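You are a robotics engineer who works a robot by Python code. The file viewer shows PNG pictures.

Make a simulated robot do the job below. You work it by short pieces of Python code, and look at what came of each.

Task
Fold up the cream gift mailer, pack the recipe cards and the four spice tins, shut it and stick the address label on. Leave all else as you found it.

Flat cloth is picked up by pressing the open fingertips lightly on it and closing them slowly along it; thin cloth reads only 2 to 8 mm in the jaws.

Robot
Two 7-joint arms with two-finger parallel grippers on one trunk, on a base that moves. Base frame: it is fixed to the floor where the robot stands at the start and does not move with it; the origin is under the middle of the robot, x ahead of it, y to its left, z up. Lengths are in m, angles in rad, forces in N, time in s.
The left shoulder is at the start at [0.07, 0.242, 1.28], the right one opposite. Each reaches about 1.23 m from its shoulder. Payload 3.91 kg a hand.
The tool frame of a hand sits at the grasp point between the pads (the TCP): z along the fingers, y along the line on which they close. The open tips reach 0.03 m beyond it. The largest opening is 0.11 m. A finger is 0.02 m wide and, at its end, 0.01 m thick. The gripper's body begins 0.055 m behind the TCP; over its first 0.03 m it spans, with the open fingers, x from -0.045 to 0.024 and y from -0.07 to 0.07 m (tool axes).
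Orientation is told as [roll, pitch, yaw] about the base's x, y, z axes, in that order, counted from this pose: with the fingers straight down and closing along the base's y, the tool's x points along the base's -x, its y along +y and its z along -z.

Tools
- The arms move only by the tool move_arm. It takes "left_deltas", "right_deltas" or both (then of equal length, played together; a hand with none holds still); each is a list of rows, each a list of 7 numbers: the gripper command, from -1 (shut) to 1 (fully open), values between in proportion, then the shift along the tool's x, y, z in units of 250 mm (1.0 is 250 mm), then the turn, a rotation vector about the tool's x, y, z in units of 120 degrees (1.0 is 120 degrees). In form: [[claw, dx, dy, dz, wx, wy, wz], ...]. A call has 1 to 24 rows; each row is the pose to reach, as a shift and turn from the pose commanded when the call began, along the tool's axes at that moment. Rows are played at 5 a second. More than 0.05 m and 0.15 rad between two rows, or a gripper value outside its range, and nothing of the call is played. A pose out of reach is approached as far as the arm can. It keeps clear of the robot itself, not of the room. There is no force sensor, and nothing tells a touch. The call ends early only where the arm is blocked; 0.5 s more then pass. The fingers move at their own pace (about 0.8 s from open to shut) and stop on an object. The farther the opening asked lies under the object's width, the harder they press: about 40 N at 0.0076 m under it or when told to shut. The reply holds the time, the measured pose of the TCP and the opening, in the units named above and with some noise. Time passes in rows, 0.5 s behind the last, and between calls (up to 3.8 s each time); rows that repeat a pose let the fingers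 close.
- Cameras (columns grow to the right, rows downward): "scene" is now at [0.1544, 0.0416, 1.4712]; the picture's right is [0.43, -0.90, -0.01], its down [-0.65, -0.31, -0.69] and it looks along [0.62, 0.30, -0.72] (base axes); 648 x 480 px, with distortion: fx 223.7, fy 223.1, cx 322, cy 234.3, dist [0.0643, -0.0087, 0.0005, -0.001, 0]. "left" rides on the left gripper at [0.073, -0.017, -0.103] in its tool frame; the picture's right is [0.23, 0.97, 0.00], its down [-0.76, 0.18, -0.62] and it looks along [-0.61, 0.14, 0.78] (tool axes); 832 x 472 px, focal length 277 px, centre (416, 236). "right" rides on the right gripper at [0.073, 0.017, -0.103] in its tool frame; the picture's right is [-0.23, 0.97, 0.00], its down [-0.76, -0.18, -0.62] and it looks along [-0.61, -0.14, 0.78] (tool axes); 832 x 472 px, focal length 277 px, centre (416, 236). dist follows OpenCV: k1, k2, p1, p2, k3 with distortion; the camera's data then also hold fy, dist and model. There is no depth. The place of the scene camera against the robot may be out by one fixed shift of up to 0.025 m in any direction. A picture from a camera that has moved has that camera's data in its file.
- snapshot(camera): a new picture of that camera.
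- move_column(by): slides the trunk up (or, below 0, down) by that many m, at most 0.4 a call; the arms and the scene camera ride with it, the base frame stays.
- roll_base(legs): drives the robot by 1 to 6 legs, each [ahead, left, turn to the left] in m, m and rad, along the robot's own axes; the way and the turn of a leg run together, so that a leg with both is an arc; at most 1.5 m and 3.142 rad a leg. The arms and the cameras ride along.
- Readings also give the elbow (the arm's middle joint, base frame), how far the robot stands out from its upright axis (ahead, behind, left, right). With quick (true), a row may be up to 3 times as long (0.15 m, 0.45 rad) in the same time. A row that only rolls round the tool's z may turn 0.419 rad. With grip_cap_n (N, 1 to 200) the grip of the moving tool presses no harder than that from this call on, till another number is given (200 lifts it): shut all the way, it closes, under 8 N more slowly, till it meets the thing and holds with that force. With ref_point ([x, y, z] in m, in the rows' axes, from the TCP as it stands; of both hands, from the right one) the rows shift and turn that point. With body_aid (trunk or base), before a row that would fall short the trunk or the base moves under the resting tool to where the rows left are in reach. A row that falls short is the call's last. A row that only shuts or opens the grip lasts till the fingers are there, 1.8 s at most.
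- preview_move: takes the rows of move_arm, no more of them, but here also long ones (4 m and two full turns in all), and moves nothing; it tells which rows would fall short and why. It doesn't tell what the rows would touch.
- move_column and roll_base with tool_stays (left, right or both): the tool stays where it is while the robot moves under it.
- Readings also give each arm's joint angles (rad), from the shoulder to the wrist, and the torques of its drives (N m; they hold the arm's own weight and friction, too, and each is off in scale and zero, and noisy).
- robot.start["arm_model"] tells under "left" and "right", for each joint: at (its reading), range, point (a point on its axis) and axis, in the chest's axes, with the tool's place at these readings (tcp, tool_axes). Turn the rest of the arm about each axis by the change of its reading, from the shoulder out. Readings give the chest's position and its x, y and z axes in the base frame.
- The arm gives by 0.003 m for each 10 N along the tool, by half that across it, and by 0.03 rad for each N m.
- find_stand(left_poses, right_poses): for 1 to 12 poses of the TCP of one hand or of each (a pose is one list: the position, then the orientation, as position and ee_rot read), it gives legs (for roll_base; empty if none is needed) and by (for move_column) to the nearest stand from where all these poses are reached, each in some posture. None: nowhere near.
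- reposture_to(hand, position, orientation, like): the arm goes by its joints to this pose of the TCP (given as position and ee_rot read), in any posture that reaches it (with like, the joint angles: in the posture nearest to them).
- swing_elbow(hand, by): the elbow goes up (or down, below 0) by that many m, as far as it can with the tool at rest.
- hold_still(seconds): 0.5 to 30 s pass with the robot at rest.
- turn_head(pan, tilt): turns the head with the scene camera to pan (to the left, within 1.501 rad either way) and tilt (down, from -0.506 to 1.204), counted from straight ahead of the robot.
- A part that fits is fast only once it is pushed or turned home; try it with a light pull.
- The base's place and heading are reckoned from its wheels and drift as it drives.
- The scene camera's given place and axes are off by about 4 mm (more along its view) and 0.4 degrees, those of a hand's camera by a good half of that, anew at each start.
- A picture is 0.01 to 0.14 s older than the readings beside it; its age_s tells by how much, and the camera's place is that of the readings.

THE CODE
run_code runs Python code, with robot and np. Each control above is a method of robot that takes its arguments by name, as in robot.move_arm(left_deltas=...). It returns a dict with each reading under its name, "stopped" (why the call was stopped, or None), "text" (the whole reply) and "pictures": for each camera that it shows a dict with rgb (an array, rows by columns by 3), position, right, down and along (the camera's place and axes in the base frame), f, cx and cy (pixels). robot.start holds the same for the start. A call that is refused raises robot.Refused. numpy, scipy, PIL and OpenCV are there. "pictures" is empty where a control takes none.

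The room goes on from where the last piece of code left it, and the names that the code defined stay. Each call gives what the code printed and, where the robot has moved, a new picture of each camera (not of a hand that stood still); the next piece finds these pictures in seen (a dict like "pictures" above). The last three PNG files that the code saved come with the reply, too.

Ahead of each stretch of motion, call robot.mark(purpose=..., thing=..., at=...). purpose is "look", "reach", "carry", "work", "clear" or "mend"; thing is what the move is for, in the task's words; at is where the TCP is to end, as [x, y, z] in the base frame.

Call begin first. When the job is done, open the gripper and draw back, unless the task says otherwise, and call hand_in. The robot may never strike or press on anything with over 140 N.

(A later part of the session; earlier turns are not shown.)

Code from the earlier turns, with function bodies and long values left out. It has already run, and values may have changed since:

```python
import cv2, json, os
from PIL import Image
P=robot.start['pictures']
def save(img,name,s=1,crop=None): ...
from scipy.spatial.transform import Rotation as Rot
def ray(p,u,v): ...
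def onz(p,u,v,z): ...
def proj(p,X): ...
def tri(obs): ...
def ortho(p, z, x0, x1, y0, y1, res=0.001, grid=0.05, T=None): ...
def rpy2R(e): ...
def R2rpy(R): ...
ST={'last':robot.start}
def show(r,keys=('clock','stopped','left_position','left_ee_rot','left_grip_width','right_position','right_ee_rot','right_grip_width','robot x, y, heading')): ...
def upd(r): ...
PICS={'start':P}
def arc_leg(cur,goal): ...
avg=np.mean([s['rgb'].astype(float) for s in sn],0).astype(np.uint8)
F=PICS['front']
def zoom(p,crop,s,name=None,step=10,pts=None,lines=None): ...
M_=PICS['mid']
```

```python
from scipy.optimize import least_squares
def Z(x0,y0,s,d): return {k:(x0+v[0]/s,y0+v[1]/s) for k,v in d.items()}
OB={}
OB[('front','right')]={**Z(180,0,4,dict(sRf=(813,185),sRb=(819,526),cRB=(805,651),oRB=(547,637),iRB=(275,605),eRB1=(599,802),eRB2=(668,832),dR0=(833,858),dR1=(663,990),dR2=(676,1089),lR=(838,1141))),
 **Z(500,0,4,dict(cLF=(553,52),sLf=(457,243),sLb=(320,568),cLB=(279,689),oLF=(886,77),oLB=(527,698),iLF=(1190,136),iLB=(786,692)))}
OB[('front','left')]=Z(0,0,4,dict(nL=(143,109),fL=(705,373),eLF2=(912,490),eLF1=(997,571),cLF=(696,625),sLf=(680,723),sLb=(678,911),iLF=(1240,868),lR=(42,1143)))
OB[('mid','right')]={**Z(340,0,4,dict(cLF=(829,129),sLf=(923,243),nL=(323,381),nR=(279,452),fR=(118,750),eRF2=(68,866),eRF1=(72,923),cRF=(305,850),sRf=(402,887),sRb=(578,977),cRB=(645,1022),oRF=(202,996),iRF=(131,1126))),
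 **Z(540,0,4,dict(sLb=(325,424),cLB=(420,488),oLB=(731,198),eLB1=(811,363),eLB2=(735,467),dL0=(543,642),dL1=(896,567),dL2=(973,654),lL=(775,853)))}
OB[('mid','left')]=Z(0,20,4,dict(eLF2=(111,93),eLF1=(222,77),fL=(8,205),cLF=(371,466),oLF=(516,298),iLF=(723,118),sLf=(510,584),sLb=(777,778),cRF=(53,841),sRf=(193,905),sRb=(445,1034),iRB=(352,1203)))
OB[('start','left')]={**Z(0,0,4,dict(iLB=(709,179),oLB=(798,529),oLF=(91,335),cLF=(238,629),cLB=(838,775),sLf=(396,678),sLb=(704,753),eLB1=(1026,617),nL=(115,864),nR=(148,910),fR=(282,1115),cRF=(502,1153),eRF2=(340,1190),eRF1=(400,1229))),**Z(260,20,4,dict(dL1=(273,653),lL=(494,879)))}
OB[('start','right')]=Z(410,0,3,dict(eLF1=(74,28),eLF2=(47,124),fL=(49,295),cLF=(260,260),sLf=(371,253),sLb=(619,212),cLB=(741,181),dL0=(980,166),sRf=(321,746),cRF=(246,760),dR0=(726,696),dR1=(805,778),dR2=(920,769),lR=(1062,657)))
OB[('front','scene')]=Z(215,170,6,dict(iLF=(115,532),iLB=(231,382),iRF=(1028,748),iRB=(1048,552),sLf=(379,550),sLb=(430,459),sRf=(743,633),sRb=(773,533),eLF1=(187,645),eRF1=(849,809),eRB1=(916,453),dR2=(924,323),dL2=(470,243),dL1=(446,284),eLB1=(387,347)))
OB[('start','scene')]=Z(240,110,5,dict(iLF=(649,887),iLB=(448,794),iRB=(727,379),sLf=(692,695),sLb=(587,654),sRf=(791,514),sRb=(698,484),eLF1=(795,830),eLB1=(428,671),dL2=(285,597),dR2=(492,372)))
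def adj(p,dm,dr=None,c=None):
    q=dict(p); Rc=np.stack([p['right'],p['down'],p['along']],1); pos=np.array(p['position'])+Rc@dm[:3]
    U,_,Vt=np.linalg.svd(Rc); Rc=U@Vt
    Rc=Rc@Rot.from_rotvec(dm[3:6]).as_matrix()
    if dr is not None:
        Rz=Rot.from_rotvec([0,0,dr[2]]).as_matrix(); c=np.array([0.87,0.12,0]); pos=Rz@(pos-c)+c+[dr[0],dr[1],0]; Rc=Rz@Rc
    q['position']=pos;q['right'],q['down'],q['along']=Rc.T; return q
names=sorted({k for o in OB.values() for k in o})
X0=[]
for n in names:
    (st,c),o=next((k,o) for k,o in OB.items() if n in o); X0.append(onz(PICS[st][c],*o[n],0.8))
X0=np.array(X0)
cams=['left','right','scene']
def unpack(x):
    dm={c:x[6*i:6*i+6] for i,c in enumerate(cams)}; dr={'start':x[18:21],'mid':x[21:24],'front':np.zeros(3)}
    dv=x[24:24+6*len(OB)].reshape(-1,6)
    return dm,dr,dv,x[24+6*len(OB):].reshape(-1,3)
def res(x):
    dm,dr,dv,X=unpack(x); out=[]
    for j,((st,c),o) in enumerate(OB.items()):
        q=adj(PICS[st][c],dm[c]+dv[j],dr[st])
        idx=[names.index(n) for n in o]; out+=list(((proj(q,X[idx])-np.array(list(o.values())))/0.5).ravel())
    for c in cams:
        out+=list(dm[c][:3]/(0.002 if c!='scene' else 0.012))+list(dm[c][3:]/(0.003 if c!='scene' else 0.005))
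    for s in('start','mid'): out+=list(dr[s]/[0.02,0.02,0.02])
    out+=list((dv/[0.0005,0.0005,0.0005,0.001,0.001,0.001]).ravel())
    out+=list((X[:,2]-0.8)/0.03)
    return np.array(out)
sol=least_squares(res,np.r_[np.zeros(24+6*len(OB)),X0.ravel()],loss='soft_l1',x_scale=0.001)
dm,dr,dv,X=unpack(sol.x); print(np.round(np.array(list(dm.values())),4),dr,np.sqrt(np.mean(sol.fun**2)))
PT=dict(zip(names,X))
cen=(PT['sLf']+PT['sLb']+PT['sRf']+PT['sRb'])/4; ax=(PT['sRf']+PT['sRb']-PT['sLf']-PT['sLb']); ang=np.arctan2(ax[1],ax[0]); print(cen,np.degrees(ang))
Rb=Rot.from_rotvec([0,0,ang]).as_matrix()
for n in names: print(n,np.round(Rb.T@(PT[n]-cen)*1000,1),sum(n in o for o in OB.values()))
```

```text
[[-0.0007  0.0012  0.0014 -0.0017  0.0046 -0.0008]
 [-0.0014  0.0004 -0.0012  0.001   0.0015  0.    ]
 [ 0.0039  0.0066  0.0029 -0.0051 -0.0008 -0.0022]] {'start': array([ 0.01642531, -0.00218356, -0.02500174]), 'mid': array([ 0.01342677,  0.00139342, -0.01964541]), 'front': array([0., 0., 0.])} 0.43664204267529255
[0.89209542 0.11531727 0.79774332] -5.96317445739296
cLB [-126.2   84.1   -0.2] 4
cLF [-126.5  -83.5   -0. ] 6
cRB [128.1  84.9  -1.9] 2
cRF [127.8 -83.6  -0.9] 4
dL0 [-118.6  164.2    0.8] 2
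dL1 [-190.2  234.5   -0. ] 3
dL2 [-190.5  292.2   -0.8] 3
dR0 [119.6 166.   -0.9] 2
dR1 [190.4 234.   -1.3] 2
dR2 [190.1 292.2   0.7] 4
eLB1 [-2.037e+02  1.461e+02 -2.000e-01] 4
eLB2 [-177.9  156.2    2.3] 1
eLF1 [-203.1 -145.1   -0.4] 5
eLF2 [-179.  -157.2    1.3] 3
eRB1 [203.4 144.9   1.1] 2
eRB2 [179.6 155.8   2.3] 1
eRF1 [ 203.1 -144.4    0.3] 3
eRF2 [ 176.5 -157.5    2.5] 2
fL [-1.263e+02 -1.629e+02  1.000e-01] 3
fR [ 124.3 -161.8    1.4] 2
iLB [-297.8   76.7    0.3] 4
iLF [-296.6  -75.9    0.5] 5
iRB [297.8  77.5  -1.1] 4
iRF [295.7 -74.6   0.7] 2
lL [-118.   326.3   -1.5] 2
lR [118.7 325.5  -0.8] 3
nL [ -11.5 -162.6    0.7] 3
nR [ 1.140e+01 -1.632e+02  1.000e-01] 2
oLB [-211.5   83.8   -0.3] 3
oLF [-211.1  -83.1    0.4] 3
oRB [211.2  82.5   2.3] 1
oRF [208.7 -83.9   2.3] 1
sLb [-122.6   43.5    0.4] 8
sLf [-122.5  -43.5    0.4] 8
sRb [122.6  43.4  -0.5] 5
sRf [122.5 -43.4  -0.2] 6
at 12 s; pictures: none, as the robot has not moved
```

```python
DM=dm; DR=dr
def cal(p,c): return adj(p,DM[c])
CP={st:{c:adj(PICS[st][c],DM[c],DR[st]) for c in cams} for st in('start','mid','front')}
ZT=0.796
def orthoB(p,z,a0,a1,b0,b1,res=0.001,grid=0.05,fr=None):
    fr=fr or (cen[0],cen[1],ang)
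    # up=+b, right=+a
    bs=np.arange(b1,b0,-res); as_=np.arange(a0,a1,res)
    B,A=np.meshgrid(bs,as_,indexing='ij'); c,s=np.cos(fr[2]),np.sin(fr[2])
    uv=proj(p,np.stack([fr[0]+c*A-s*B,fr[1]+s*A+c*B,np.full_like(A,z)],-1)).astype(np.float32)
    im=np.ascontiguousarray(cv2.remap(p['rgb'],uv[...,0],uv[...,1],cv2.INTER_CUBIC)); ov=im.copy()
    if grid:
        for g in np.arange(np.ceil(b0/grid)*grid,b1,grid):
            r_=int(round((b1-g)/res)); cv2.line(ov,(0,r_),(im.shape[1],r_),(0,160,255),1)
            for I in(im,ov): cv2.putText(I,'%.0f'%(g*1000),(2,r_-2),0,0.4,(255,0,0),1)
        for g in np.arange(np.ceil(a0/grid)*grid,a1,grid):
            c_=int(round((g-a0)/res)); cv2.line(ov,(c_,0),(c_,im.shape[0]),(0,160,255),1)
            for I in(im,ov): cv2.putText(I,'%.0f'%(g*1000),(c_+2,12),0,0.4,(255,0,0),1)
    return cv2.addWeighted(im,0.7,ov,0.3,0)
q=CP['front']
print('corner',onz(q['left'],1228/4,445/4,ZT))
e1=onz(q['right'],180,93/4,ZT); e2=onz(q['right'],0,82,ZT); print(e1,e2)
T0=onz(q['left'],1232/4,440/4,ZT)[:2]; TA=np.arctan2(*(e2[:2]-T0)[::-1]); print(T0,np.degrees(TA))
l1=onz(q['right'],500+1212/4,0,ZT); l2=onz(q['right'],500+660/4,1140/4,ZT); print(l1,l2,np.degrees(np.arctan2(*(l2-l1)[1::-1])))
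TF=(T0[0],T0[1],TA)
sc=dict(q['scene']); sc['rgb']=avg
save(orthoB(sc,ZT,-0.9,1.5,-0.3,0.75,0.0015,0.1,TF),'a.png')
save(orthoB(q['right'],ZT,-0.1,1.1,-0.15,0.7,0.001,0.05,TF),'b.png')
save(orthoB(CP['start']['right'],ZT,0,1.4,-0.15,0.7,0.001,0.05,TF),'c.png')
```

```text
corner [ 0.61874508 -0.07018299  0.796     ]
[1.20972987 0.03007111 0.796     ] [1.43909173 0.07015808 0.796     ]
[ 0.61795047 -0.07194962] 9.818426167659512
[0.60258068 0.04347743 0.796     ] [0.52945495 0.45404753 0.796     ] 100.09892437371612
at 12 s; pictures: a.png, b.png, c.png
```

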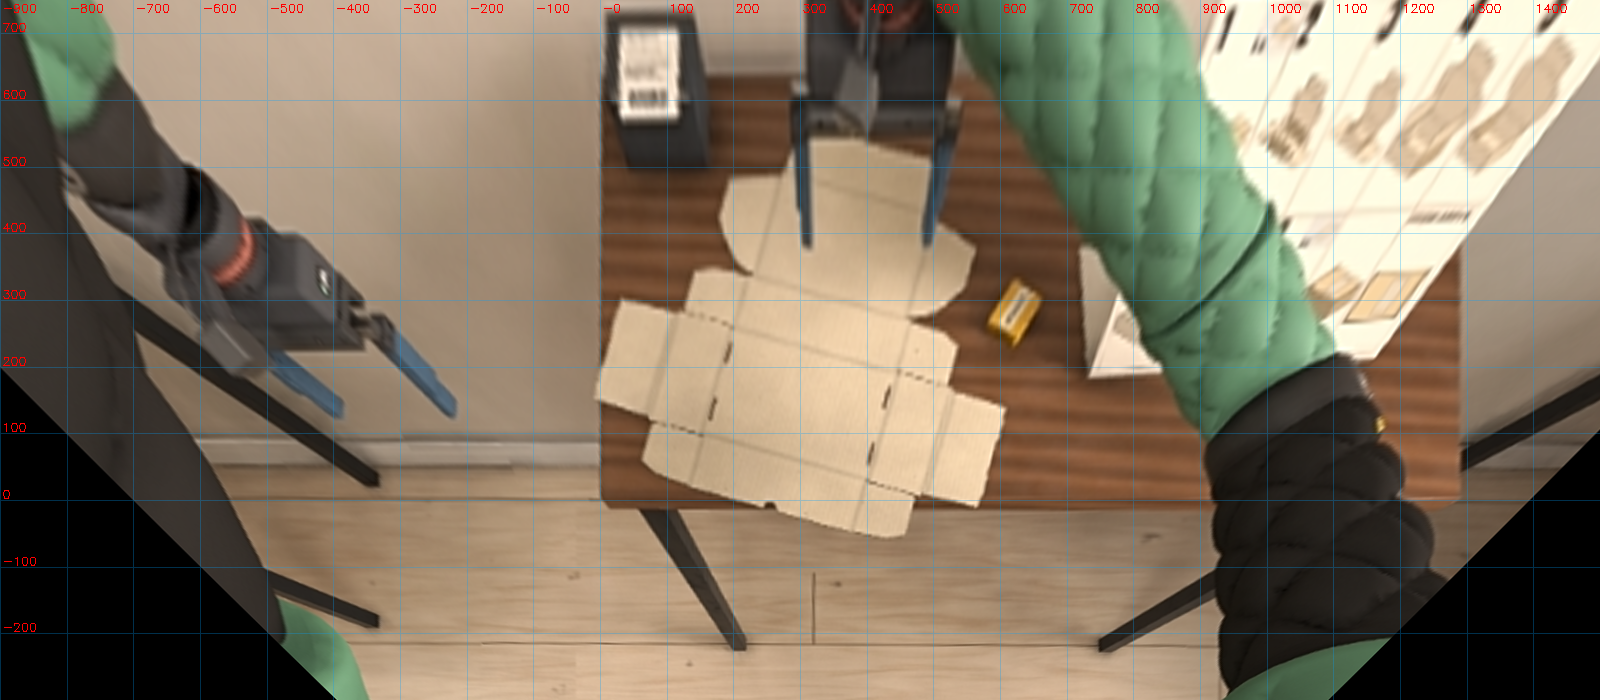

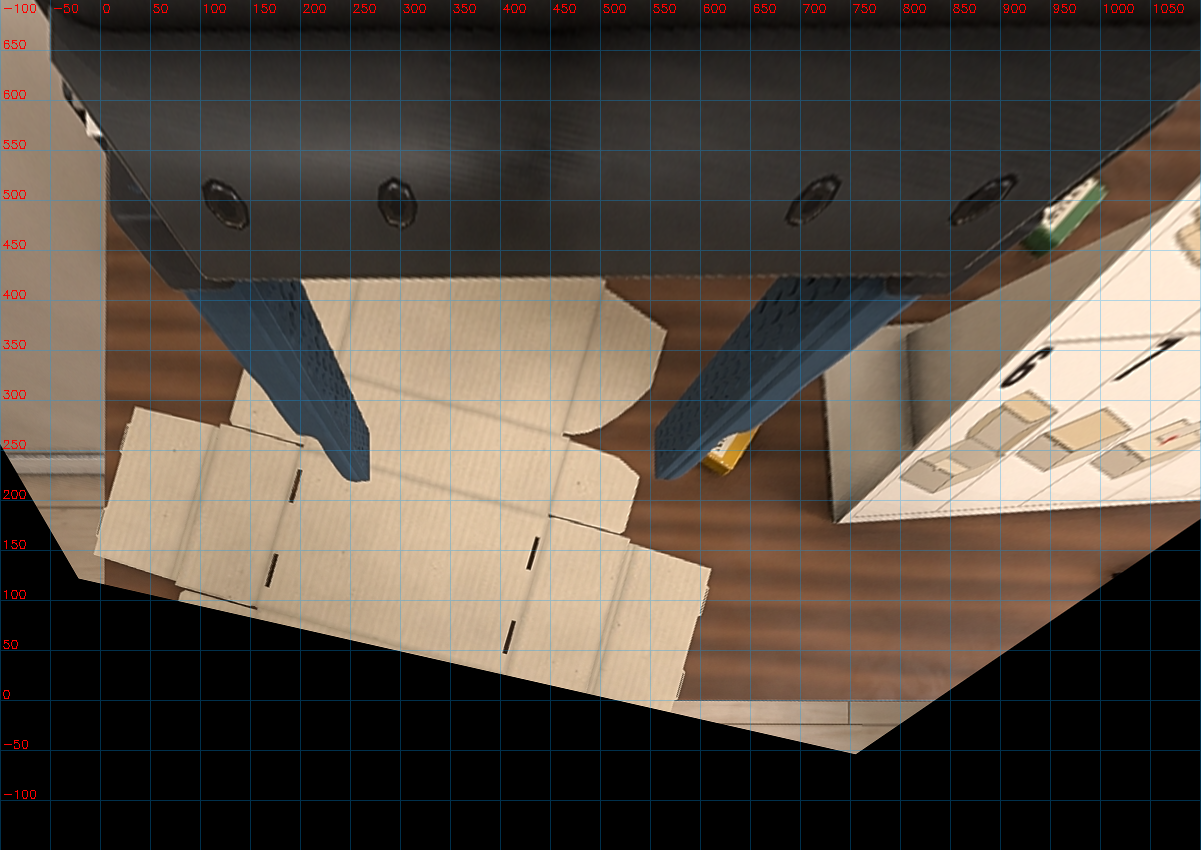

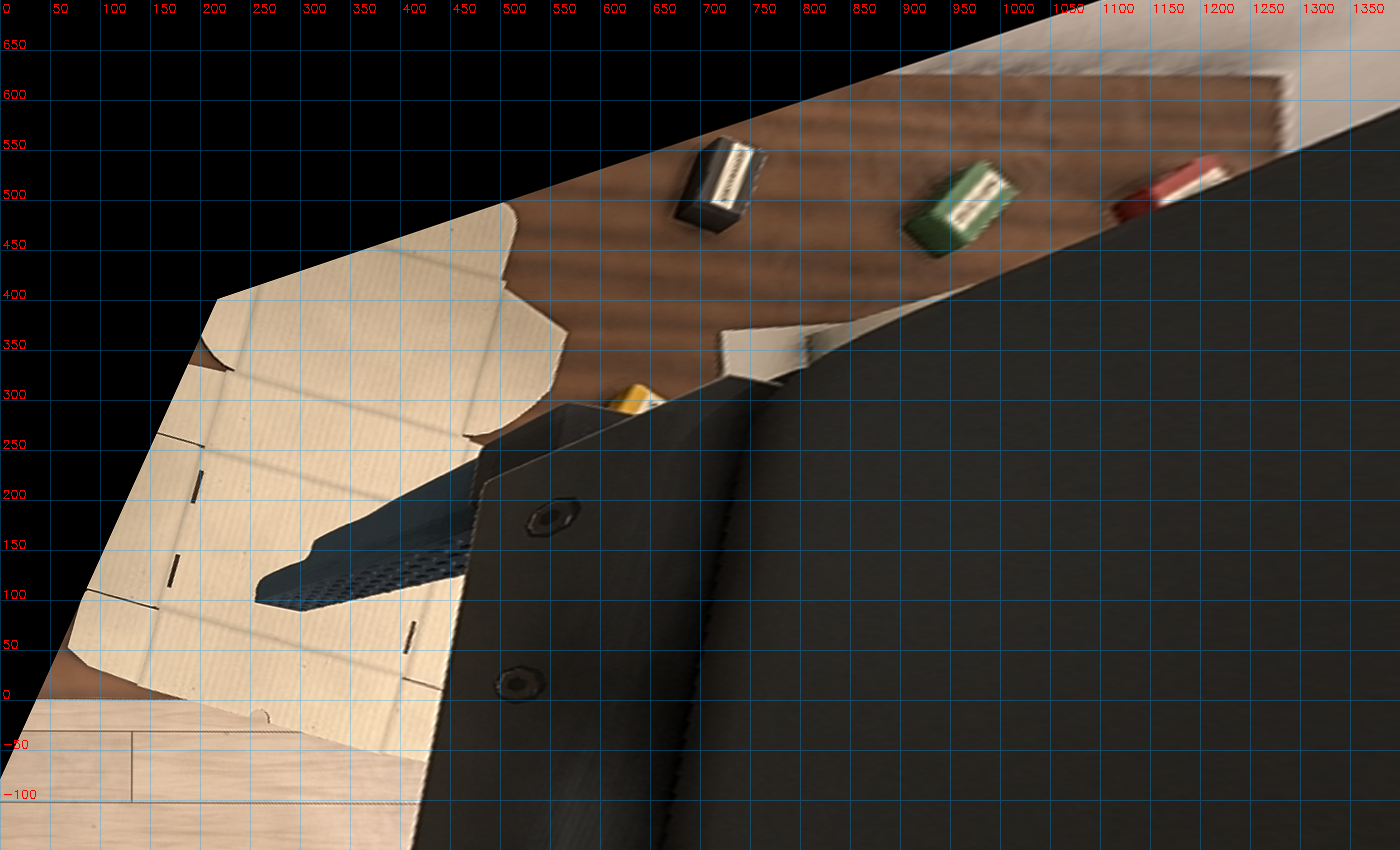

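```python
TA=np.radians(9.9); T0=np.array([0.622,-0.071]); TF=(T0[0],T0[1],TA)
def Rz(t): return Rot.from_rotvec([0,0,t]).as_matrix()
def w2t(X): X=np.asarray(X,float); return (X-np.array([T0[0],T0[1],0]))@Rz(TA)
def t2w(X): X=np.asarray(X,float); return X@Rz(TA).T+np.array([T0[0],T0[1],0])
np.set_printoptions(precision=4,suppress=True,linewidth=200)
print('legs of left table',w2t(onz(q['scene'],125,286,0)),w2t(onz(q['scene'],71,353,0)),w2t(onz(q['left'],641,159,0)),w2t(onz(q['left'],580,240,0)))
for z in(0.7,0.8,0.9): print(z,w2t(onz(q['left'],688,405,z)),w2t(onz(q['left'],832,340,z)))
print('robot',w2t([*ST['last']['robot x, y, heading'][:2],0]),'blank',w2t(cen),np.degrees(ang-TA))
# sign top-left corner
Xs,e=tri([(q['right'],832-(620+357/5)*0-0+0-(620+357/5)+0,0)]) if False else (None,None)
uL=(831-(620+357/5),471-(77/5))
print('sign top left',[ (w2t(a),b) for a,b in [tri([(q['right'],*uL),(q['scene'],405+18.0,165+11.0)])]])
print('sign top right',w2t(onz(q['scene'],405+133.8,165+6.2,1.1)),'bottom right',w2t(onz(q['scene'],405+120,165+85,ZT)))
# label
sl=CP['start']['left']
for nm,a,b in [('FL',(260+290/4,20+341/4),(215+299/6,170+184/6)),('FR',(260+335/4,20+666/4),(215+397/6,170+182/6)),('BL',(260+830/4,20+366/4),(215+326/6,170+104/6)),('BR',(260+785/4,20+684/4),(215+416/6,170+104/6))]:
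    X_,e=tri([(sl,*a),(q['scene'],*b)]); print('label',nm,w2t(X_),e)
print('disp',w2t(onz(sl,260+484/4,20+184/4,ZT)),w2t(onz(sl,260+893/4,20+199/4,ZT)))
AM=robot.start['arm_model']
def fk(hand,qv,full=False):
    m=AM[hand]; R=np.eye(3); t=np.zeros(3); pts=[];axs=[]
    for i in range(7):
        a=np.array(m['axis'][i]); a=a/np.linalg.norm(a); p=np.array(m['point'][i])
        pts.append(R@p+t); axs.append(R@a)
        Ri=Rot.from_rotvec(a*(qv[i]-m['at'][i])).as_matrix()
        t=R@(p-Ri@p)+t; R=R@Ri
    Rt=np.array(m['tool_axes']).T; U,_,Vt=np.linalg.svd(Rt); Rt=U@Vt
    pos=R@np.array(m['tcp'])+t
    return (pos,R@Rt,np.array(pts),np.array(axs)) if full else (pos,R@Rt)
def chest(r=None):
    r=r or ST['last']; C=np.array(r['chest axes']).T; U,_,Vt=np.linalg.svd(C); return np.array(r['chest position']),U@Vt
for h in('left','right'):
    cp,cR=chest(); p_,R_=fk(h,ST['last'][h+'_joint angles']); print(cp+cR@p_,ST['last'][h+'_position'],R2rpy(cR@R_))
    pos,R_,pts,axs=fk(h,np.zeros(7),True); print(pts,axs,pos,R_)
```

```text
legs of left table [-1.1437  0.5859  0.    ] [-1.1389  0.1212  0.    ] [-1.1499  0.1342  0.    ] [-1.161   0.5908  0.    ]
0.7 [-1.3956  0.7903  0.7   ] [-1.4144  0.3165  0.7   ]
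0.8 [-1.0906  0.5788  0.8   ] [-1.105   0.2165  0.8   ]
0.9 [-0.7857  0.3672  0.9   ] [-0.7957  0.1165  0.9   ]
robot [ 0.3399 -0.616   0.    ] blank [0.2981 0.1371 0.7977] -15.86317445739296
sign top left [(array([0.7158, 0.3243, 1.0642]), [0.0025658841821559982, 0.002565884182156153])]
sign top right [1.0705 0.2843 1.1   ] bottom right [1.158  0.2083 0.796 ]
label FL [0.065  0.4542 0.8696] [0.0002055679615280799, 0.00020556796152811443]
label FR [0.1424 0.4546 0.8718] [0.0002804217796674022, 0.0002804217796675786]
label BL [0.0658 0.5705 0.8736] [0.0005249474416048756, 0.000524947441604863]
label BR [0.1429 0.5704 0.8743] [0.0005636622880449771, 0.0005636622880448271]
disp [0.0441 0.4899 0.796 ] [0.0438 0.5951 0.796 ]
[ 0.512  -0.1367  1.0265] [0.5125, -0.1274, 1.0218] [ 0.0001 -0.0083  1.748 ]
[[ 0.0571  0.1569  0.0012]
 [ 0.0571  0.2435  0.0011]
 [ 0.0588  0.2434 -0.161 ]
 [ 0.0998  0.2431 -0.5392]
 [ 0.0643  0.243  -0.6993]
 [ 0.0677  0.2426 -1.0386]
 [ 0.0682  0.2427 -1.0936]] [[ 0.     -1.      0.0008]
 [ 0.9999  0.      0.01  ]
 [-0.0101  0.0008  0.9999]
 [-0.     -1.      0.0008]
 [-0.01    0.0009  0.9999]
 [-0.0002 -1.      0.0009]
 [-0.01    0.0009  1.    ]] [ 0.0695  0.2425 -1.2287] [[-1.      0.0002  0.01  ]
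 [ 0.0001  1.     -0.0009]
 [-0.01   -0.0009 -1.    ]]
[0.9792 0.1029 1.0471] [0.9786, 0.112, 1.0398] [ 0.0004 -0.0085  1.7458]
[[ 0.0571 -0.1548  0.0015]
 [ 0.057  -0.2415  0.0015]
 [ 0.0587 -0.2416 -0.1606]
 [ 0.0996 -0.242  -0.5388]
 [ 0.0641 -0.2421 -0.6989]
 [ 0.0676 -0.2424 -1.0383]
 [ 0.0682 -0.2425 -1.0933]] [[ 0.     -1.      0.0008]
 [-0.9999 -0.     -0.0101]
 [ 0.0101 -0.0008 -0.9999]
 [ 0.     -1.      0.0008]
 [ 0.0101 -0.0008 -0.9999]
 [ 0.     -1.      0.0008]
 [ 0.0101 -0.0008 -0.9999]] [ 0.0695 -0.2425 -1.2283] [[-0.9999 -0.      0.0101]
 [-0.      1.     -0.0008]
 [-0.0101 -0.0008 -0.9999]]
at 12 s; pictures: none, as the robot has not moved
```

```python
LIM=np.array(AM['left']['range'])
def ik(hand,p,R,q0,cpose,qref=None,iters=60):
    cp,cR=cpose; p=cR.T@(p-cp); R=cR.T@R; qv=np.array(q0,float); mid=LIM.mean(1); half=(LIM[:,1]-LIM[:,0])/2
    for it in range(iters):
        pp,RR,pts,axs=fk(hand,qv,True)
        e=np.r_[p-pp,0.3*Rot.from_matrix(R@RR.T).as_rotvec()]
        J=np.r_[np.cross(axs,pp-pts).T,0.3*axs.T]
        x=(qv-mid)/half
        g=-0.15*x**7/half if qref is None else 0.3*(np.array(qref)-qv)-0.15*x**7/half
        Ji=J.T@np.linalg.inv(J@J.T+1e-4*np.eye(6))
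        dq=Ji@e+(np.eye(7)-Ji@J)@g*(1 if it<iters-8 else 0)
        dq*=min(1,0.3/max(1e-9,abs(dq).max())); qv=np.clip(qv+dq,LIM[:,0],LIM[:,1])
    pp,RR,pts,axs=fk(hand,qv,True)
    return qv,np.linalg.norm(np.r_[p-pp,0.3*Rot.from_matrix(R@RR.T).as_rotvec()]),cp+pts@cR.T
def stance(u,v,h=0,dz=0):
    R=Rz(TA+np.pi/2+h); return t2w([u,v,1.279+dz])+R@[0.013,0,0],R
def Rax(ax,deg): ax=np.array(ax,float); return Rot.from_rotvec(ax/np.linalg.norm(ax)*np.radians(deg)).as_matrix()
def frame(z,x):
    z=np.array(z,float);z/=np.linalg.norm(z);x=np.array(x,float);x-=z*(x@z);x/=np.linalg.norm(x);return np.stack([x,np.cross(z,x),z],1)
def about(pose,pt,ax,deg):
    Q=Rax(ax,deg); pt=np.array(pt,float); return (pt+Q@(pose[0]-pt),Q@pose[1])
ZB=0.797  # mid plane of board
def B2W(pose,B):  # B=(u,v,phi deg) box pose in the table frame; box z from the board's mid plane
    Q=Rz(TA+np.radians(B[2])); return (t2w([B[0],B[1],ZB])+Q@np.array(pose[0],float),Q@pose[1])
def W2B(pose,B):
    Q=Rz(TA+np.radians(B[2])); return (Q.T@(pose[0]-t2w([B[0],B[1],ZB])),Q.T@pose[1])
def tipp(tip,z,x):
    R=frame(z,x); return (np.array(tip,float)-0.03*R[:,2],R)
B0=(0.2981,0.1371,-15.86); B1=(0.16,0.045,0)
sd=lambda d:np.sin(np.radians(d)); cd=lambda d:np.cos(np.radians(d))
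fw=tipp([0.10,-0.133,0],[0,1,0],[1,0,0])
be=tipp([-0.176,0.129,0],[cd(30),-sd(30),0],[0,1,0])
def track(hand,poses,q0,cpose,verbose=True):
    qv=q0;out=[]
    for ps in poses:
        qv,e,pts=ik(hand,*ps,qv,cpose); out.append(qv)
        if verbose: print(np.round(qv,2),'err %.3f'%e,'elbow',np.round(w2t(pts[3]),2),'wrist',np.round(w2t(pts[5]),2))
    return out
cs=stance(0.12,-0.58)
seqR=[B2W(fw,B0),B2W(fw,B1)]+[B2W(about(fw,[0,-0.084,0],[1,0,0],-d),B1) for d in(30,60,90,125)]
print('right'); track('right',seqR,ST['last']['right_joint angles'],cs)
seqL=[B2W(about(be,[0,0.084,0],[1,0,0],d),B1) for d in(0,30,60,90,125,90)]
e45=tipp([-0.171,0.084,0.04],[cd(45),0,-sd(45)],[0,0,1])
seqL+=[B2W(about(e45,[-0.126,0.084,0],[0,0,1],d),B1) for d in(0,45,90,125)]
for q0 in([0.8,0.5,0.9,1.5,-1.1,-1.5,-1.1],[0.8,0.5,0.9,1.5,1.1,1.5,1.1],[0.8,0.5,-0.9,1.5,-1.1,-1.5,-1.1]):
    print('left',q0); track('left',seqL,q0,cs)
sl=CP['start']['left']
print('tuck end',Rb.T@(onz(sl,260+640/4,20+1015/4,0.798)-cen),Rb.T@(onz(sl,260+560/4,20+907/4,0.798)-cen),Rb.T@(onz(CP['mid']['right'],540+640/4,1075/4,0.798)-cen))
```

```text
right
[ 0.61  0.89 -1.69  2.15 -0.96 -1.74  0.31] err 0.000 elbow [ 0.76 -0.3   0.98] wrist [ 0.3  -0.23  0.8 ]
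[ 0.39  0.84 -1.57  2.21 -1.18 -1.49  0.19] err 0.000 elbow [ 0.74 -0.36  0.92] wrist [ 0.26 -0.31  0.8 ]
[ 0.39  0.87 -1.36  2.43 -0.48 -1.48 -0.1 ] err 0.000 elbow [ 0.75 -0.36  0.94] wrist [ 0.26 -0.27  0.93]
[ 0.62  0.86 -1.25  2.43  0.35 -1.62 -0.2 ] err 0.000 elbow [ 0.75 -0.28  0.98] wrist [ 0.26 -0.17  1.03]
[ 0.96  0.84 -1.37  2.23  1.1  -1.6  -0.23] err 0.000 elbow [ 0.74 -0.18  1.07] wrist [ 0.26 -0.04  1.07]
[ 1.21  0.73 -1.64  1.85  1.79 -1.62 -0.45] err 0.000 elbow [ 0.69 -0.11  1.13] wrist [0.26 0.12 1.02]
left [0.8, 0.5, 0.9, 1.5, -1.1, -1.5, -1.1]
[ 1.46 -0.16  2.57  1.07 -1.7  -2.01  1.85] err 0.065 elbow [-0.06  0.02  1.19] wrist [-0.24  0.29  0.81]
[ 1.58 -0.26  2.57  1.29 -1.69 -1.94  1.31] err 0.000 elbow [-0.01  0.02  1.26] wrist [-0.21  0.26  0.87]
[ 1.71 -0.33  2.57  1.53 -1.58 -1.74  0.77] err 0.000 elbow [0.03 0.01 1.32] wrist [-0.21  0.21  0.93]
[ 1.76 -0.39  2.57  1.75 -1.34 -1.66  0.2 ] err 0.001 elbow [ 0.06 -0.01  1.35] wrist [-0.21  0.13  0.95]
[ 1.72 -0.4   2.57  1.91 -1.01 -1.75 -0.46] err 0.023 elbow [ 0.07 -0.01  1.33] wrist [-0.22  0.04  0.93]
[ 1.76 -0.39  2.57  1.75 -1.34 -1.66  0.2 ] err 0.001 elbow [ 0.06 -0.01  1.35] wrist [-0.21  0.13  0.95]
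[ 1.85 -0.4   2.57  1.81 -1.39 -1.39  0.24] err 0.053 elbow [ 0.07 -0.02  1.39] wrist [-0.21  0.13  1.  ]
[ 1.92 -0.4   2.57  2.17 -0.68 -1.27  0.44] err 0.200 elbow [ 0.07 -0.03  1.43] wrist [-0.25 -0.03  1.04]
[ 2.07 -0.4   2.57  2.51  0.32 -1.    0.68] err 0.523 elbow [ 0.07 -0.05  1.5 ] wrist [-0.24 -0.17  1.12]
[ 2.16 -0.4   2.57  2.51  1.41 -0.59  0.61] err 0.733 elbow [ 0.07 -0.07  1.54] wrist [-0.24 -0.16  1.15]
left [0.8, 0.5, 0.9, 1.5, 1.1, 1.5, 1.1]
[ 0.61  0.42 -0.64  1.07 -0.94  1.81 -0.13] err 0.000 elbow [-0.32 -0.19  0.89] wrist [-0.21  0.28  0.8 ]
[ 0.67  0.58 -0.81  1.29 -0.98  1.57 -0.53] err 0.000 elbow [-0.4  -0.2   0.93] wrist [-0.21  0.26  0.87]
[ 0.63  0.69 -0.81  1.53 -1.14  1.32 -0.85] err 0.000 elbow [-0.45 -0.23  0.95] wrist [-0.21  0.21  0.93]
[ 0.51  0.78 -0.76  1.75 -1.32  1.05 -1.15] err 0.000 elbow [-0.49 -0.29  0.95] wrist [-0.21  0.13  0.95]
[ 0.31  0.83 -0.67  1.91 -1.47  0.71 -1.61] err 0.000 elbow [-0.51 -0.36  0.93] wrist [-0.21  0.04  0.92]
[ 0.53  0.79 -0.78  1.75 -1.31  1.04 -1.16] err 0.000 elbow [-0.49 -0.28  0.95] wrist [-0.21  0.13  0.95]
[ 0.67  0.82 -0.94  1.81 -1.53  1.08 -0.93] err 0.000 elbow [-0.5  -0.25  0.99] wrist [-0.17  0.13  0.99]
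[ 0.47  0.84 -0.87  2.12 -2.42  0.93  0.25] err 0.000 elbow [-0.51 -0.31  0.95] wrist [-0.11 -0.01  0.99]
[ 1.14  0.72 -1.76  2.18 -2.86  1.42  1.68] err 0.011 elbow [-0.45 -0.12  1.1 ] wrist [ 0.03 -0.07  0.99]
[ 1.42  0.41 -2.02  2.02 -2.49  1.75  2.38] err 0.000 elbow [-0.31 -0.01  1.19] wrist [ 0.15 -0.04  0.99]
left [0.8, 0.5, -0.9, 1.5, -1.1, -1.5, -1.1]
[ 1.11  0.52 -1.78  0.93 -2.86 -1.76 -3.  ] err 0.248 elbow [-0.36 -0.08  1.06] wrist [-0.21  0.31  0.79]
[ 1.17  0.55 -1.73  0.98 -2.86 -1.8  -3.  ] err 0.391 elbow [-0.38 -0.07  1.09] wrist [-0.21  0.34  0.86]
[ 1.15  0.57 -1.48  0.97 -2.86 -2.01 -3.  ] err 0.536 elbow [-0.38 -0.07  1.09] wrist [-0.22  0.37  0.93]
[ 1.09  0.55 -1.25  0.94 -2.86 -2.01 -3.  ] err 0.681 elbow [-0.38 -0.08  1.07] wrist [-0.24  0.39  0.97]
[ 1.07  0.5  -1.12  0.85 -2.86 -2.01 -3.  ] err 0.855 elbow [-0.35 -0.07  1.06] wrist [-0.25  0.41  0.98]
[ 1.09  0.56 -1.25  0.94 -2.86 -2.01 -3.  ] err 0.681 elbow [-0.38 -0.08  1.07] wrist [-0.24  0.39  0.97]
[ 1.3   0.55 -1.56  1.02 -2.86 -2.01 -3.  ] err 0.683 elbow [-0.37 -0.05  1.16] wrist [-0.18  0.4   1.04]
[ 2.04  0.29 -2.57  2.2  -2.86  0.58 -3.  ] err 0.423 elbow [-0.26 -0.03  1.49] wrist [ 0.04 -0.03  1.09]
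[ 2.13 -0.25 -2.57  2.27 -2.84  0.91 -3.  ] err 0.274 elbow [ 0.03 -0.06  1.54] wrist [ 0.17 -0.16  1.07]
[ 2.11 -0.37 -2.57  2.05 -1.96  0.84 -3.  ] err 0.198 elbow [ 0.09 -0.07  1.51] wrist [ 0.25 -0.1   1.04]
tuck end [-0.0656  0.4033  0.0003] [-0.1136  0.3544  0.0003] [-0.0302  0.4047  0.0003]
at 12 s; pictures: none, as the robot has not moved
```

```python
from scipy.spatial.transform import Slerp
B1=(0.16,0.035,0)
CMD={}; GRIP={'left':0.11,'right':0.11}
def meas(h,r=None):
    r=r or ST['last']; return (np.array(r[h+'_position']),rpy2R(r[h+'_ee_rot']))
def sync(*hs):
    for h in hs or ('left','right'): CMD[h]=meas(h)
def lerp(A,B,t):
    return (A[0]*(1-t)+B[0]*t, A[1]@Rot.from_rotvec(Rot.from_matrix(A[1].T@B[1]).as_rotvec()*t).as_matrix())
def dist(A,B): return np.linalg.norm(A[0]-B[0]),Rot.from_matrix(A[1].T@B[1]).magnitude()
def dense(wps,blend=0.0,n=20):
    # wps: list of (pos,R,grip). corners rounded by quadratic blends of at most `blend` m
    L=lambda A,B,t:(*lerp(A,B,t),A[2]*(1-t)+B[2]*t)
    out=[wps[0]]; cur=wps[0]
    for i in range(1,len(wps)):
        W=wps[i]
        if blend>0 and i<len(wps)-1:
            c=lambda A,B:max(dist(A,B)[0],dist(A,B)[1]*0.1,1e-6)
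            A=L(W,wps[i-1],min(0.5,blend/c(W,wps[i-1]))); B=L(W,wps[i+1],min(0.5,blend/c(W,wps[i+1])))
            out+=[L(cur,A,t) for t in np.linspace(0,1,n+1)[1:]]
            out+=[L(L(A,W,t),L(W,B,t),t) for t in np.linspace(0,1,n+1)[1:]]; cur=B
        else:
            out+=[L(cur,W,t) for t in np.linspace(0,1,n+1)[1:]]; cur=W
    return out
def cost(D,v,w):
    c=[max(dist(a,b)[0]/v,dist(a,b)[1]/w,abs(a[2]-b[2])/0.03,1e-7) for a,b in zip(D[:-1],D[1:])]; return np.r_[0,np.cumsum(c)]
def sample(D,C,s):
    i=min(len(D)-2,max(0,np.searchsorted(C,s)-1)); t=np.clip((s-C[i])/(C[i+1]-C[i]),0,1)
    return (*lerp(D[i],D[i+1],t),D[i][2]*(1-t)+D[i+1][2]*t)
def plan(left=None,right=None,v=0.045,w=0.14,blend=0.04,lock=False):
    Ds={}
    for h,wp in(('left',left),('right',right)):
        if wp is None: continue
        g=GRIP[h]; W=[(*CMD[h],g)]
        for x in wp:
            if len(x)>2: g=x[2]
            W.append((x[0],x[1],g))
        Ds[h]=dense(W,blend,n=12 if len(W)<12 else 3)
    Cs={h:cost(D,v,w) for h,D in Ds.items()}
    if lock and len(Ds)==2:
        c=np.r_[0,np.cumsum(np.maximum(np.diff(Cs['left']),np.diff(Cs['right'])))]; Cs={h:c for h in Ds}
    tot=max(C[-1] for C in Cs.values())
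    n=int(np.ceil(tot+1.0-1e-6)) if tot>1 else (2 if tot>0.5 else 1)
    wts=np.ones(n)
    if n>=3: wts[0]=0.6; wts[-1]=0.4
    s=np.cumsum(wts)/wts.sum()
    return {h:[sample(Ds[h],Cs[h],x*Cs[h][-1]) for x in s] for h in Ds}
def torows(base,seq):
    p0,R0_=base
    return [[float(np.clip(g/0.055-1,-1,1))]+[float(x) for x in R0_.T@(p-p0)/0.25]+[float(x) for x in Rot.from_matrix(R0_.T@R).as_rotvec()/(2*np.pi/3)] for p,R,g in seq]
def preview(pl):
    n=len(next(iter(pl.values()))); idx=np.unique(np.linspace(0,n-1,min(n,24)).round().astype(int))
    r=robot.preview_move(**{h+'_deltas':torows(CMD[h],[s[i] for i in idx]) for h,s in pl.items()}); print(r['text']); return r
def report(B=None):
    r=ST['last']
    for h in('left','right'):
        m=meas(h); e=m[0]-CMD[h][0]; er=Rot.from_matrix(m[1]@CMD[h][1].T).as_rotvec()
        print(h,'tcp(table)',np.round(w2t(m[0]),4),'err mm',np.round(e@Rz(TA)*1000,1),'deg',np.round(np.degrees(er@Rz(TA)),1),'grip',r[h+'_grip_width'],'q',np.round(r[h+'_joint angles'],2),'tau',r[h+'_joint torques'],'elbow',np.round(w2t(r[h+'_elbow']),2))
    print('clock',r['clock'],'chest z',r['chest position'][2])
def run(pl,hold=0,quiet=False,**kw):
    pl={h:list(s)+[s[-1]]*hold for h,s in pl.items()}
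    n=len(next(iter(pl.values()))); k=int(np.ceil(n/24)); cuts=np.linspace(0,n,k+1).round().astype(int)
    for a,b in zip(cuts[:-1],cuts[1:]):
        r=upd(robot.move_arm(**{h+'_deltas':torows(CMD[h],s[a:b]) for h,s in pl.items()},**kw))
        extra=[l for l in r['text'].split('\n') if l.split(':')[0] not in robot.start.keys()]
        if extra: print('NOTE',extra)
        for h,s in pl.items(): CMD[h]=s[b-1][:2]; GRIP[h]=s[b-1][2]
        if r['stopped'] or any('short' in l for l in extra):
            print('STOPPED',r['stopped']); report(); raise RuntimeError('stopped')
    if not quiet: report()
    return r
def grip(left=None,right=None,**kw):
    return run({h:[(*CMD[h],g)] for h,g in(('left',left),('right',right)) if g is not None},**kw)
def mark(purpose,thing,pose): robot.mark(purpose=purpose,thing=thing,at=[float(x) for x in np.round(pose[0],4)])
def shot(c,n=1):
    ps=[robot.snapshot(camera=c)['pictures'][c] for i in range(n)]
    p=dict(ps[0]); p['rgb']=np.mean([x['rgb'].astype(float) for x in ps],0).round().astype(np.uint8)
    for k in('position','right','down','along'): p[k]=np.mean([x[k] for x in ps],0)
    return cal(p,c)
pre=B2W((fw[0]+[0,-0.06,0.002],fw[1]),B0)
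mark('reach','cream gift mailer',pre)
r=upd(robot.roll_base(legs=[[0.035,0.22,0.0]])); print(r['stopped'],w2t([*r['robot x, y, heading'][:2],0]),np.degrees(r['robot x, y, heading'][2]-TA)); sync()
via=lerp(CMD['right'],pre,0.65); via=(t2w([0.32,-0.13,0.93]),via[1])
pl=plan(right=[(*via,0.06),(*pre,0.04)],blend=0.08); print(len(pl['right'])); _=preview(pl)
```

```text
None [ 0.1154 -0.5816  0.    ] 90.02383947081556
15
right hand would fall short: row 10, 11, 12, 13, 14, 15 (row 10: joint 3, 4, 6 at its end (1 is at the shoulder); short by 0.008 m and 0.052 rad; another posture of the arm reaches the last pose; with body_aid the robot looks for a place from which the rows are in reach)
at 14 s; pictures: scene, right, left
```

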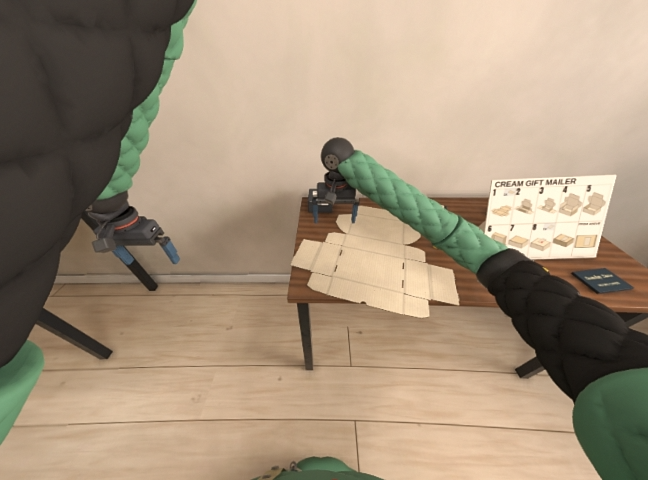

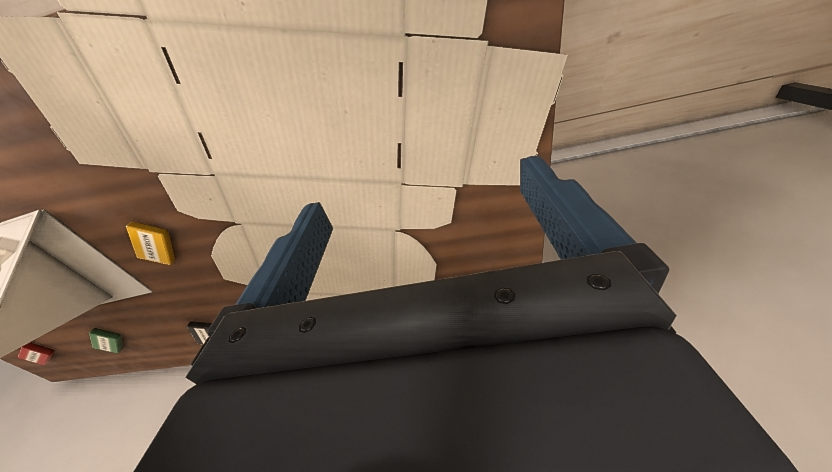

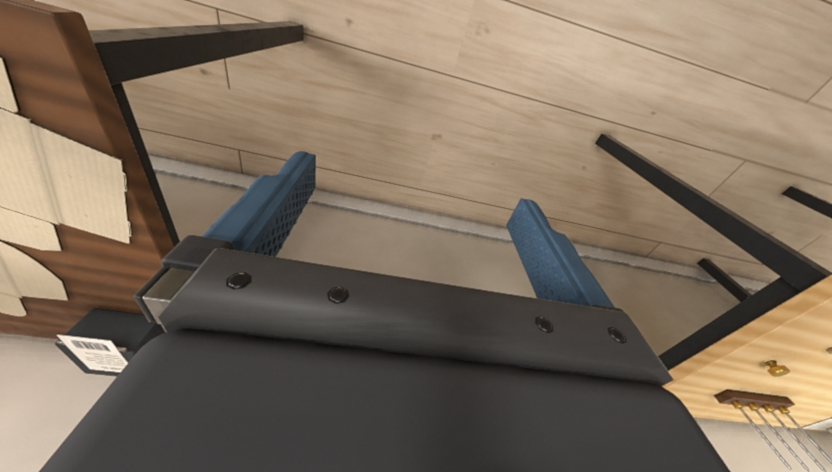

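```python
PICS['s2']=dict(seen)
def Hm(R=np.eye(3),t=(0,0,0)): H=np.eye(4);H[:3,:3]=R;H[:3,3]=t;return H
def Hrot(pt,ax,deg): Q=Rax(ax,deg); pt=np.array(pt,float); return Hm(Q,pt-Q@pt)
mm=lambda L:np.array([[x/1000,y/1000,0] for x,y in L])
PAN={'base':(None,None,None,mm([(-128,-84),(128,-84),(128,84),(-128,84)])),
 'F':('base',[0,-.084,0],[-1,0,0],mm([(-126,-84),(126,-84),(126,-163),(11.5,-163),(0,-152),(-11.5,-163),(-126,-163)])),
 'B':('base',[0,.084,0],[1,0,0],mm([(-126,84),(126,84),(126,165),(-126,165)])),
 'lid':('B',[0,.165,0],[1,0,0],mm([(-119,165),(119,165),(119,326),(-119,326)])),
 'tuck':('lid',[0,.326,0],[1,0,0],mm([(-114,326),(114,326),(114,385),(108,398),(95,404),(-95,404),(-108,398),(-114,385)]))}
for s,n in((-1,'L'),(1,'R')):
    m=lambda L:mm([(s*x,y) for x,y in L])
    PAN['eF'+n]=('F',[s*.126,0,0],[0,-s,0],m([(126,-85.5),(200,-85.5),(203.3,-89),(203.3,-145),(178,-157.5),(126,-161)]))
    PAN['eB'+n]=('B',[s*.126,0,0],[0,-s,0],m([(126,85.5),(200,85.5),(203.3,89),(203.3,145),(178,157.5),(126,161)]))
    PAN['d'+n]=('lid',[s*.119,0,0],[0,-s,0],m([(119,166),(135,170),(153,182),(168,197),(181,215),(190.4,234),(190.4,292),(119,320)]))
    PAN['o'+n]=('base',[s*.128,0,0],[0,-s,0],m([(128,-84),(211,-84),(211,84),(128,84)]))
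    PAN['s'+n]=('o'+n,[s*.211,0,0],[0,-s,0],m([(211,-77),(217.5,-77),(217.5,77),(211,77)]))
    PAN['i'+n]=('s'+n,[s*.2175,0,0],[0,-s,0],m([(217.5,-77),(297,-76),(297,76),(217.5,77)]))
SLOTS=np.array([[s*.1225,t*.0435,0] for s in(-1,1) for t in(-1,1)])
def boxH(B):
    H=Hm(Rz(TA+np.radians(B[2])),t2w([B[0],B[1],ZB]))
    if len(B)>3: H=H@Hm(Rot.from_euler('xy',B[4:6],degrees=True).as_matrix(),[0,0,B[3]])
    return H
def panelH(B,A):
    Hs={}
    for n,(par,pt,ax,poly) in PAN.items():
        Hs[n]=boxH(B) if par is None else Hs[par]@Hrot(pt,ax,A.get(n,0))
    return Hs
def ap(H,X): return np.asarray(X,float)@H[:3,:3].T+H[:3,3]
def boxlines(B,A,only=None):
    Hs=panelH(B,A); L=[]
    for n,(par,pt,ax,poly) in PAN.items():
        if only and n not in only: continue
        W=ap(Hs[n],poly+[0,0,0.0008]); L+=[(W[i],W[(i+1)%len(W)]) for i in range(len(W))]
    for s in SLOTS: L.append(tuple(ap(Hs['base'],[s+[0,-.0165,.0008],s+[0,.0165,.0008]])))
    return L
def blob(p,X,rad=14):
    u,v=proj(p,X); x0,y0=int(max(0,u-rad*2)),int(max(0,v-rad*2)); g=p['rgb'][y0:int(v+rad*2),x0:int(u+rad*2)].astype(float).mean(2)
    bg=np.percentile(g,70); m=(g<bg*0.6).astype(np.uint8); n,lab,stt,c=cv2.connectedComponentsWithStats(m)
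    if n<2: return None
    i=1+np.argmin(np.linalg.norm(c[1:]+[x0,y0]-[u,v],axis=1)); mk=cv2.dilate((lab==i).astype(np.uint8),np.ones((3,3)))>0
    w=np.clip(bg*0.9-g,0,None)*mk; yy,xx=np.mgrid[:g.shape[0],:g.shape[1]]
    return np.array([(w*xx).sum()/w.sum()+x0,(w*yy).sum()/w.sum()+y0])
pr=shot('right',3)
obs=[blob(pr,ap(boxH(B0),s)) for s in SLOTS]; print(obs)
f=lambda x:(proj(pr,ap(boxH([*x[:3],x[3],0,0]),SLOTS+[0,0,0.0008]))-np.array(obs)).ravel()
so=least_squares(f,[*B0,0],x_scale=[.001,.001,.2,.001]); print(so.x,so.fun)
zoom(pr,(0,0,600,400),2.5,'a.png',lines=boxlines(so.x[:3],{}))
save(orthoB(pr,0.798,-0.33,0.33,-0.1,0.42,0.0005,0.02,(*t2w([*so.x[:2],0])[:2],TA+np.radians(so.x[2]))),'b.png')
```

```text
[array([400.1327,  78.7317]), array([398.7656, 155.5739]), array([170.2812,  64.6227]), array([204.4422, 145.1452])]
[  0.3021   0.1374 -15.9122  -0.0009] [ 0.0075  0.17    0.0839 -0.2285 -0.0315  0.0384 -0.0533 -0.0177]
at 14 s; pictures: a.png, b.png
```

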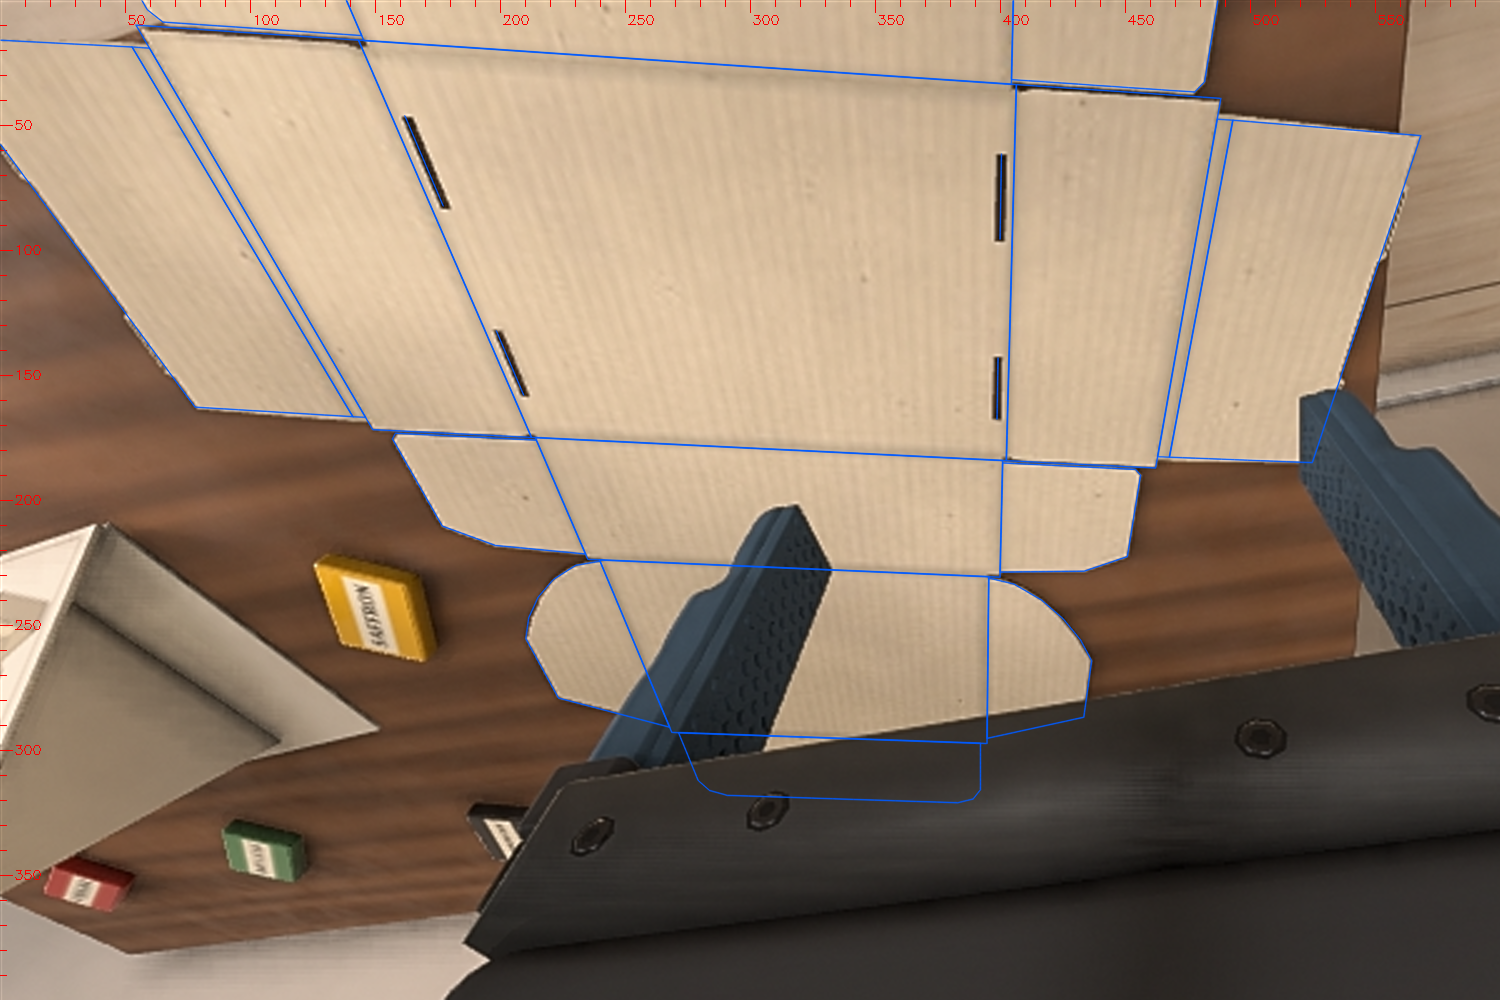

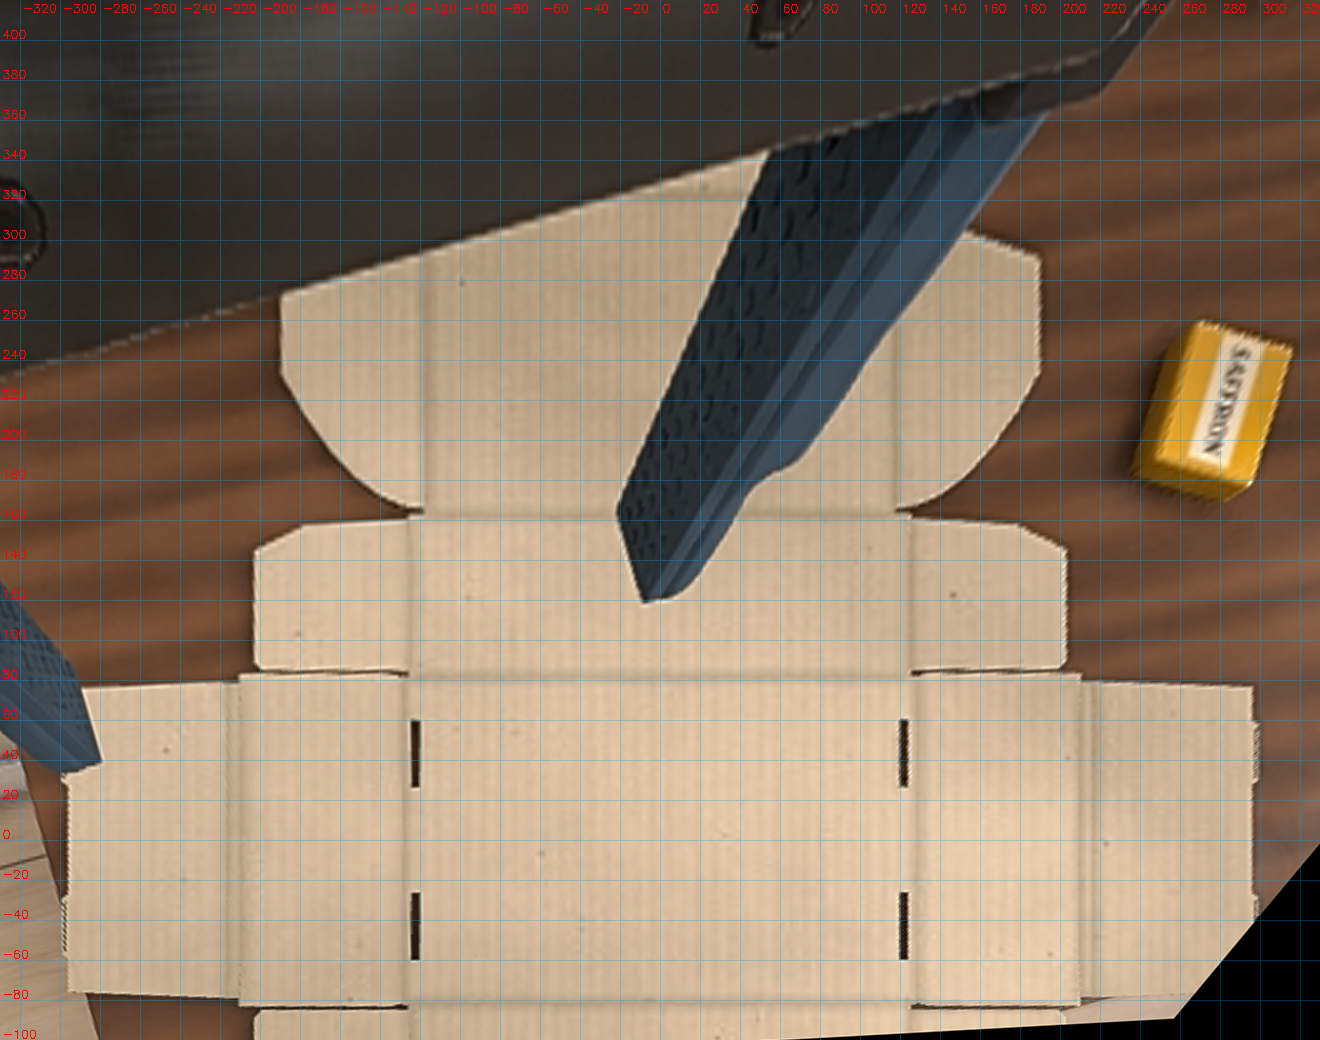

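```python
T0=t2w([0.004,0,0])[:2]; ZB=0.7965; B0=(0.2981,0.1374,-15.91)
def seth(n,pt): PAN[n]=(PAN[n][0],pt,PAN[n][2],PAN[n][3])
seth('F',[0,-.082,0]); seth('B',[0,.082,0]); seth('lid',[0,.163,0]); seth('tuck',[0,.324,0])
HF=[0,-0.082,0]; HB=[0,0.082,0]
fw=tipp([0.10,-0.133,0.001],[0,1,0],[1,0,0])
pre=B2W((fw[0]+[0,-0.05,0.0],fw[1]),B0)
for vz,fr in((0.88,0.5),(0.86,0.6)):
    via=lerp(CMD['right'],pre,fr); via=(t2w([0.33,-0.07,vz]),via[1])
    pl=plan(right=[(*via,0.06),(*pre,0.04)],blend=0.08); _=preview(pl)
    seq=pl['right'][::2]+[pl['right'][-1]]+[(*B2W(fw,B0),0),(*B2W(fw,B1),0)]+[(*B2W(about(fw,HF,[1,0,0],-d),B1),0) for d in(20,40,60,80,100,120,135)]
    _=preview({'right':seq})
```

```text
right hand would fall short: row 12, 13, 14, 15, 16 (row 12: joint 3, 6 at its end (1 is at the shoulder); short by 0.013 m and 0.14 rad; another posture of the arm reaches the last pose; with body_aid the robot looks for a place from which the rows are in reach)
right hand would fall short: row 7, 8, 9, 10, 11, 12 (row 7: joint 3, 6 at its end (1 is at the shoulder); short by 0.024 m and 0.279 rad; another posture of the arm reaches the last pose; with body_aid the robot looks for a place from which the rows are in reach)
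right hand would fall short: row 11, 12, 13, 14, 15 (row 11: joint 3, 6 at its end (1 is at the shoulder); short by 0.012 m and 0.105 rad; another posture of the arm reaches the last pose; with body_aid the robot looks for a place from which the rows are in reach)
right hand would fall short: row 6, 7, 8, 9, 10, 11, 12 (row 6: joint 3, 6 at its end (1 is at the shoulder); short by 0.013 m and 0.105 rad; another posture of the arm reaches the last pose; with body_aid the robot looks for a place from which the rows are in reach)
at 14 s; pictures: scene
```

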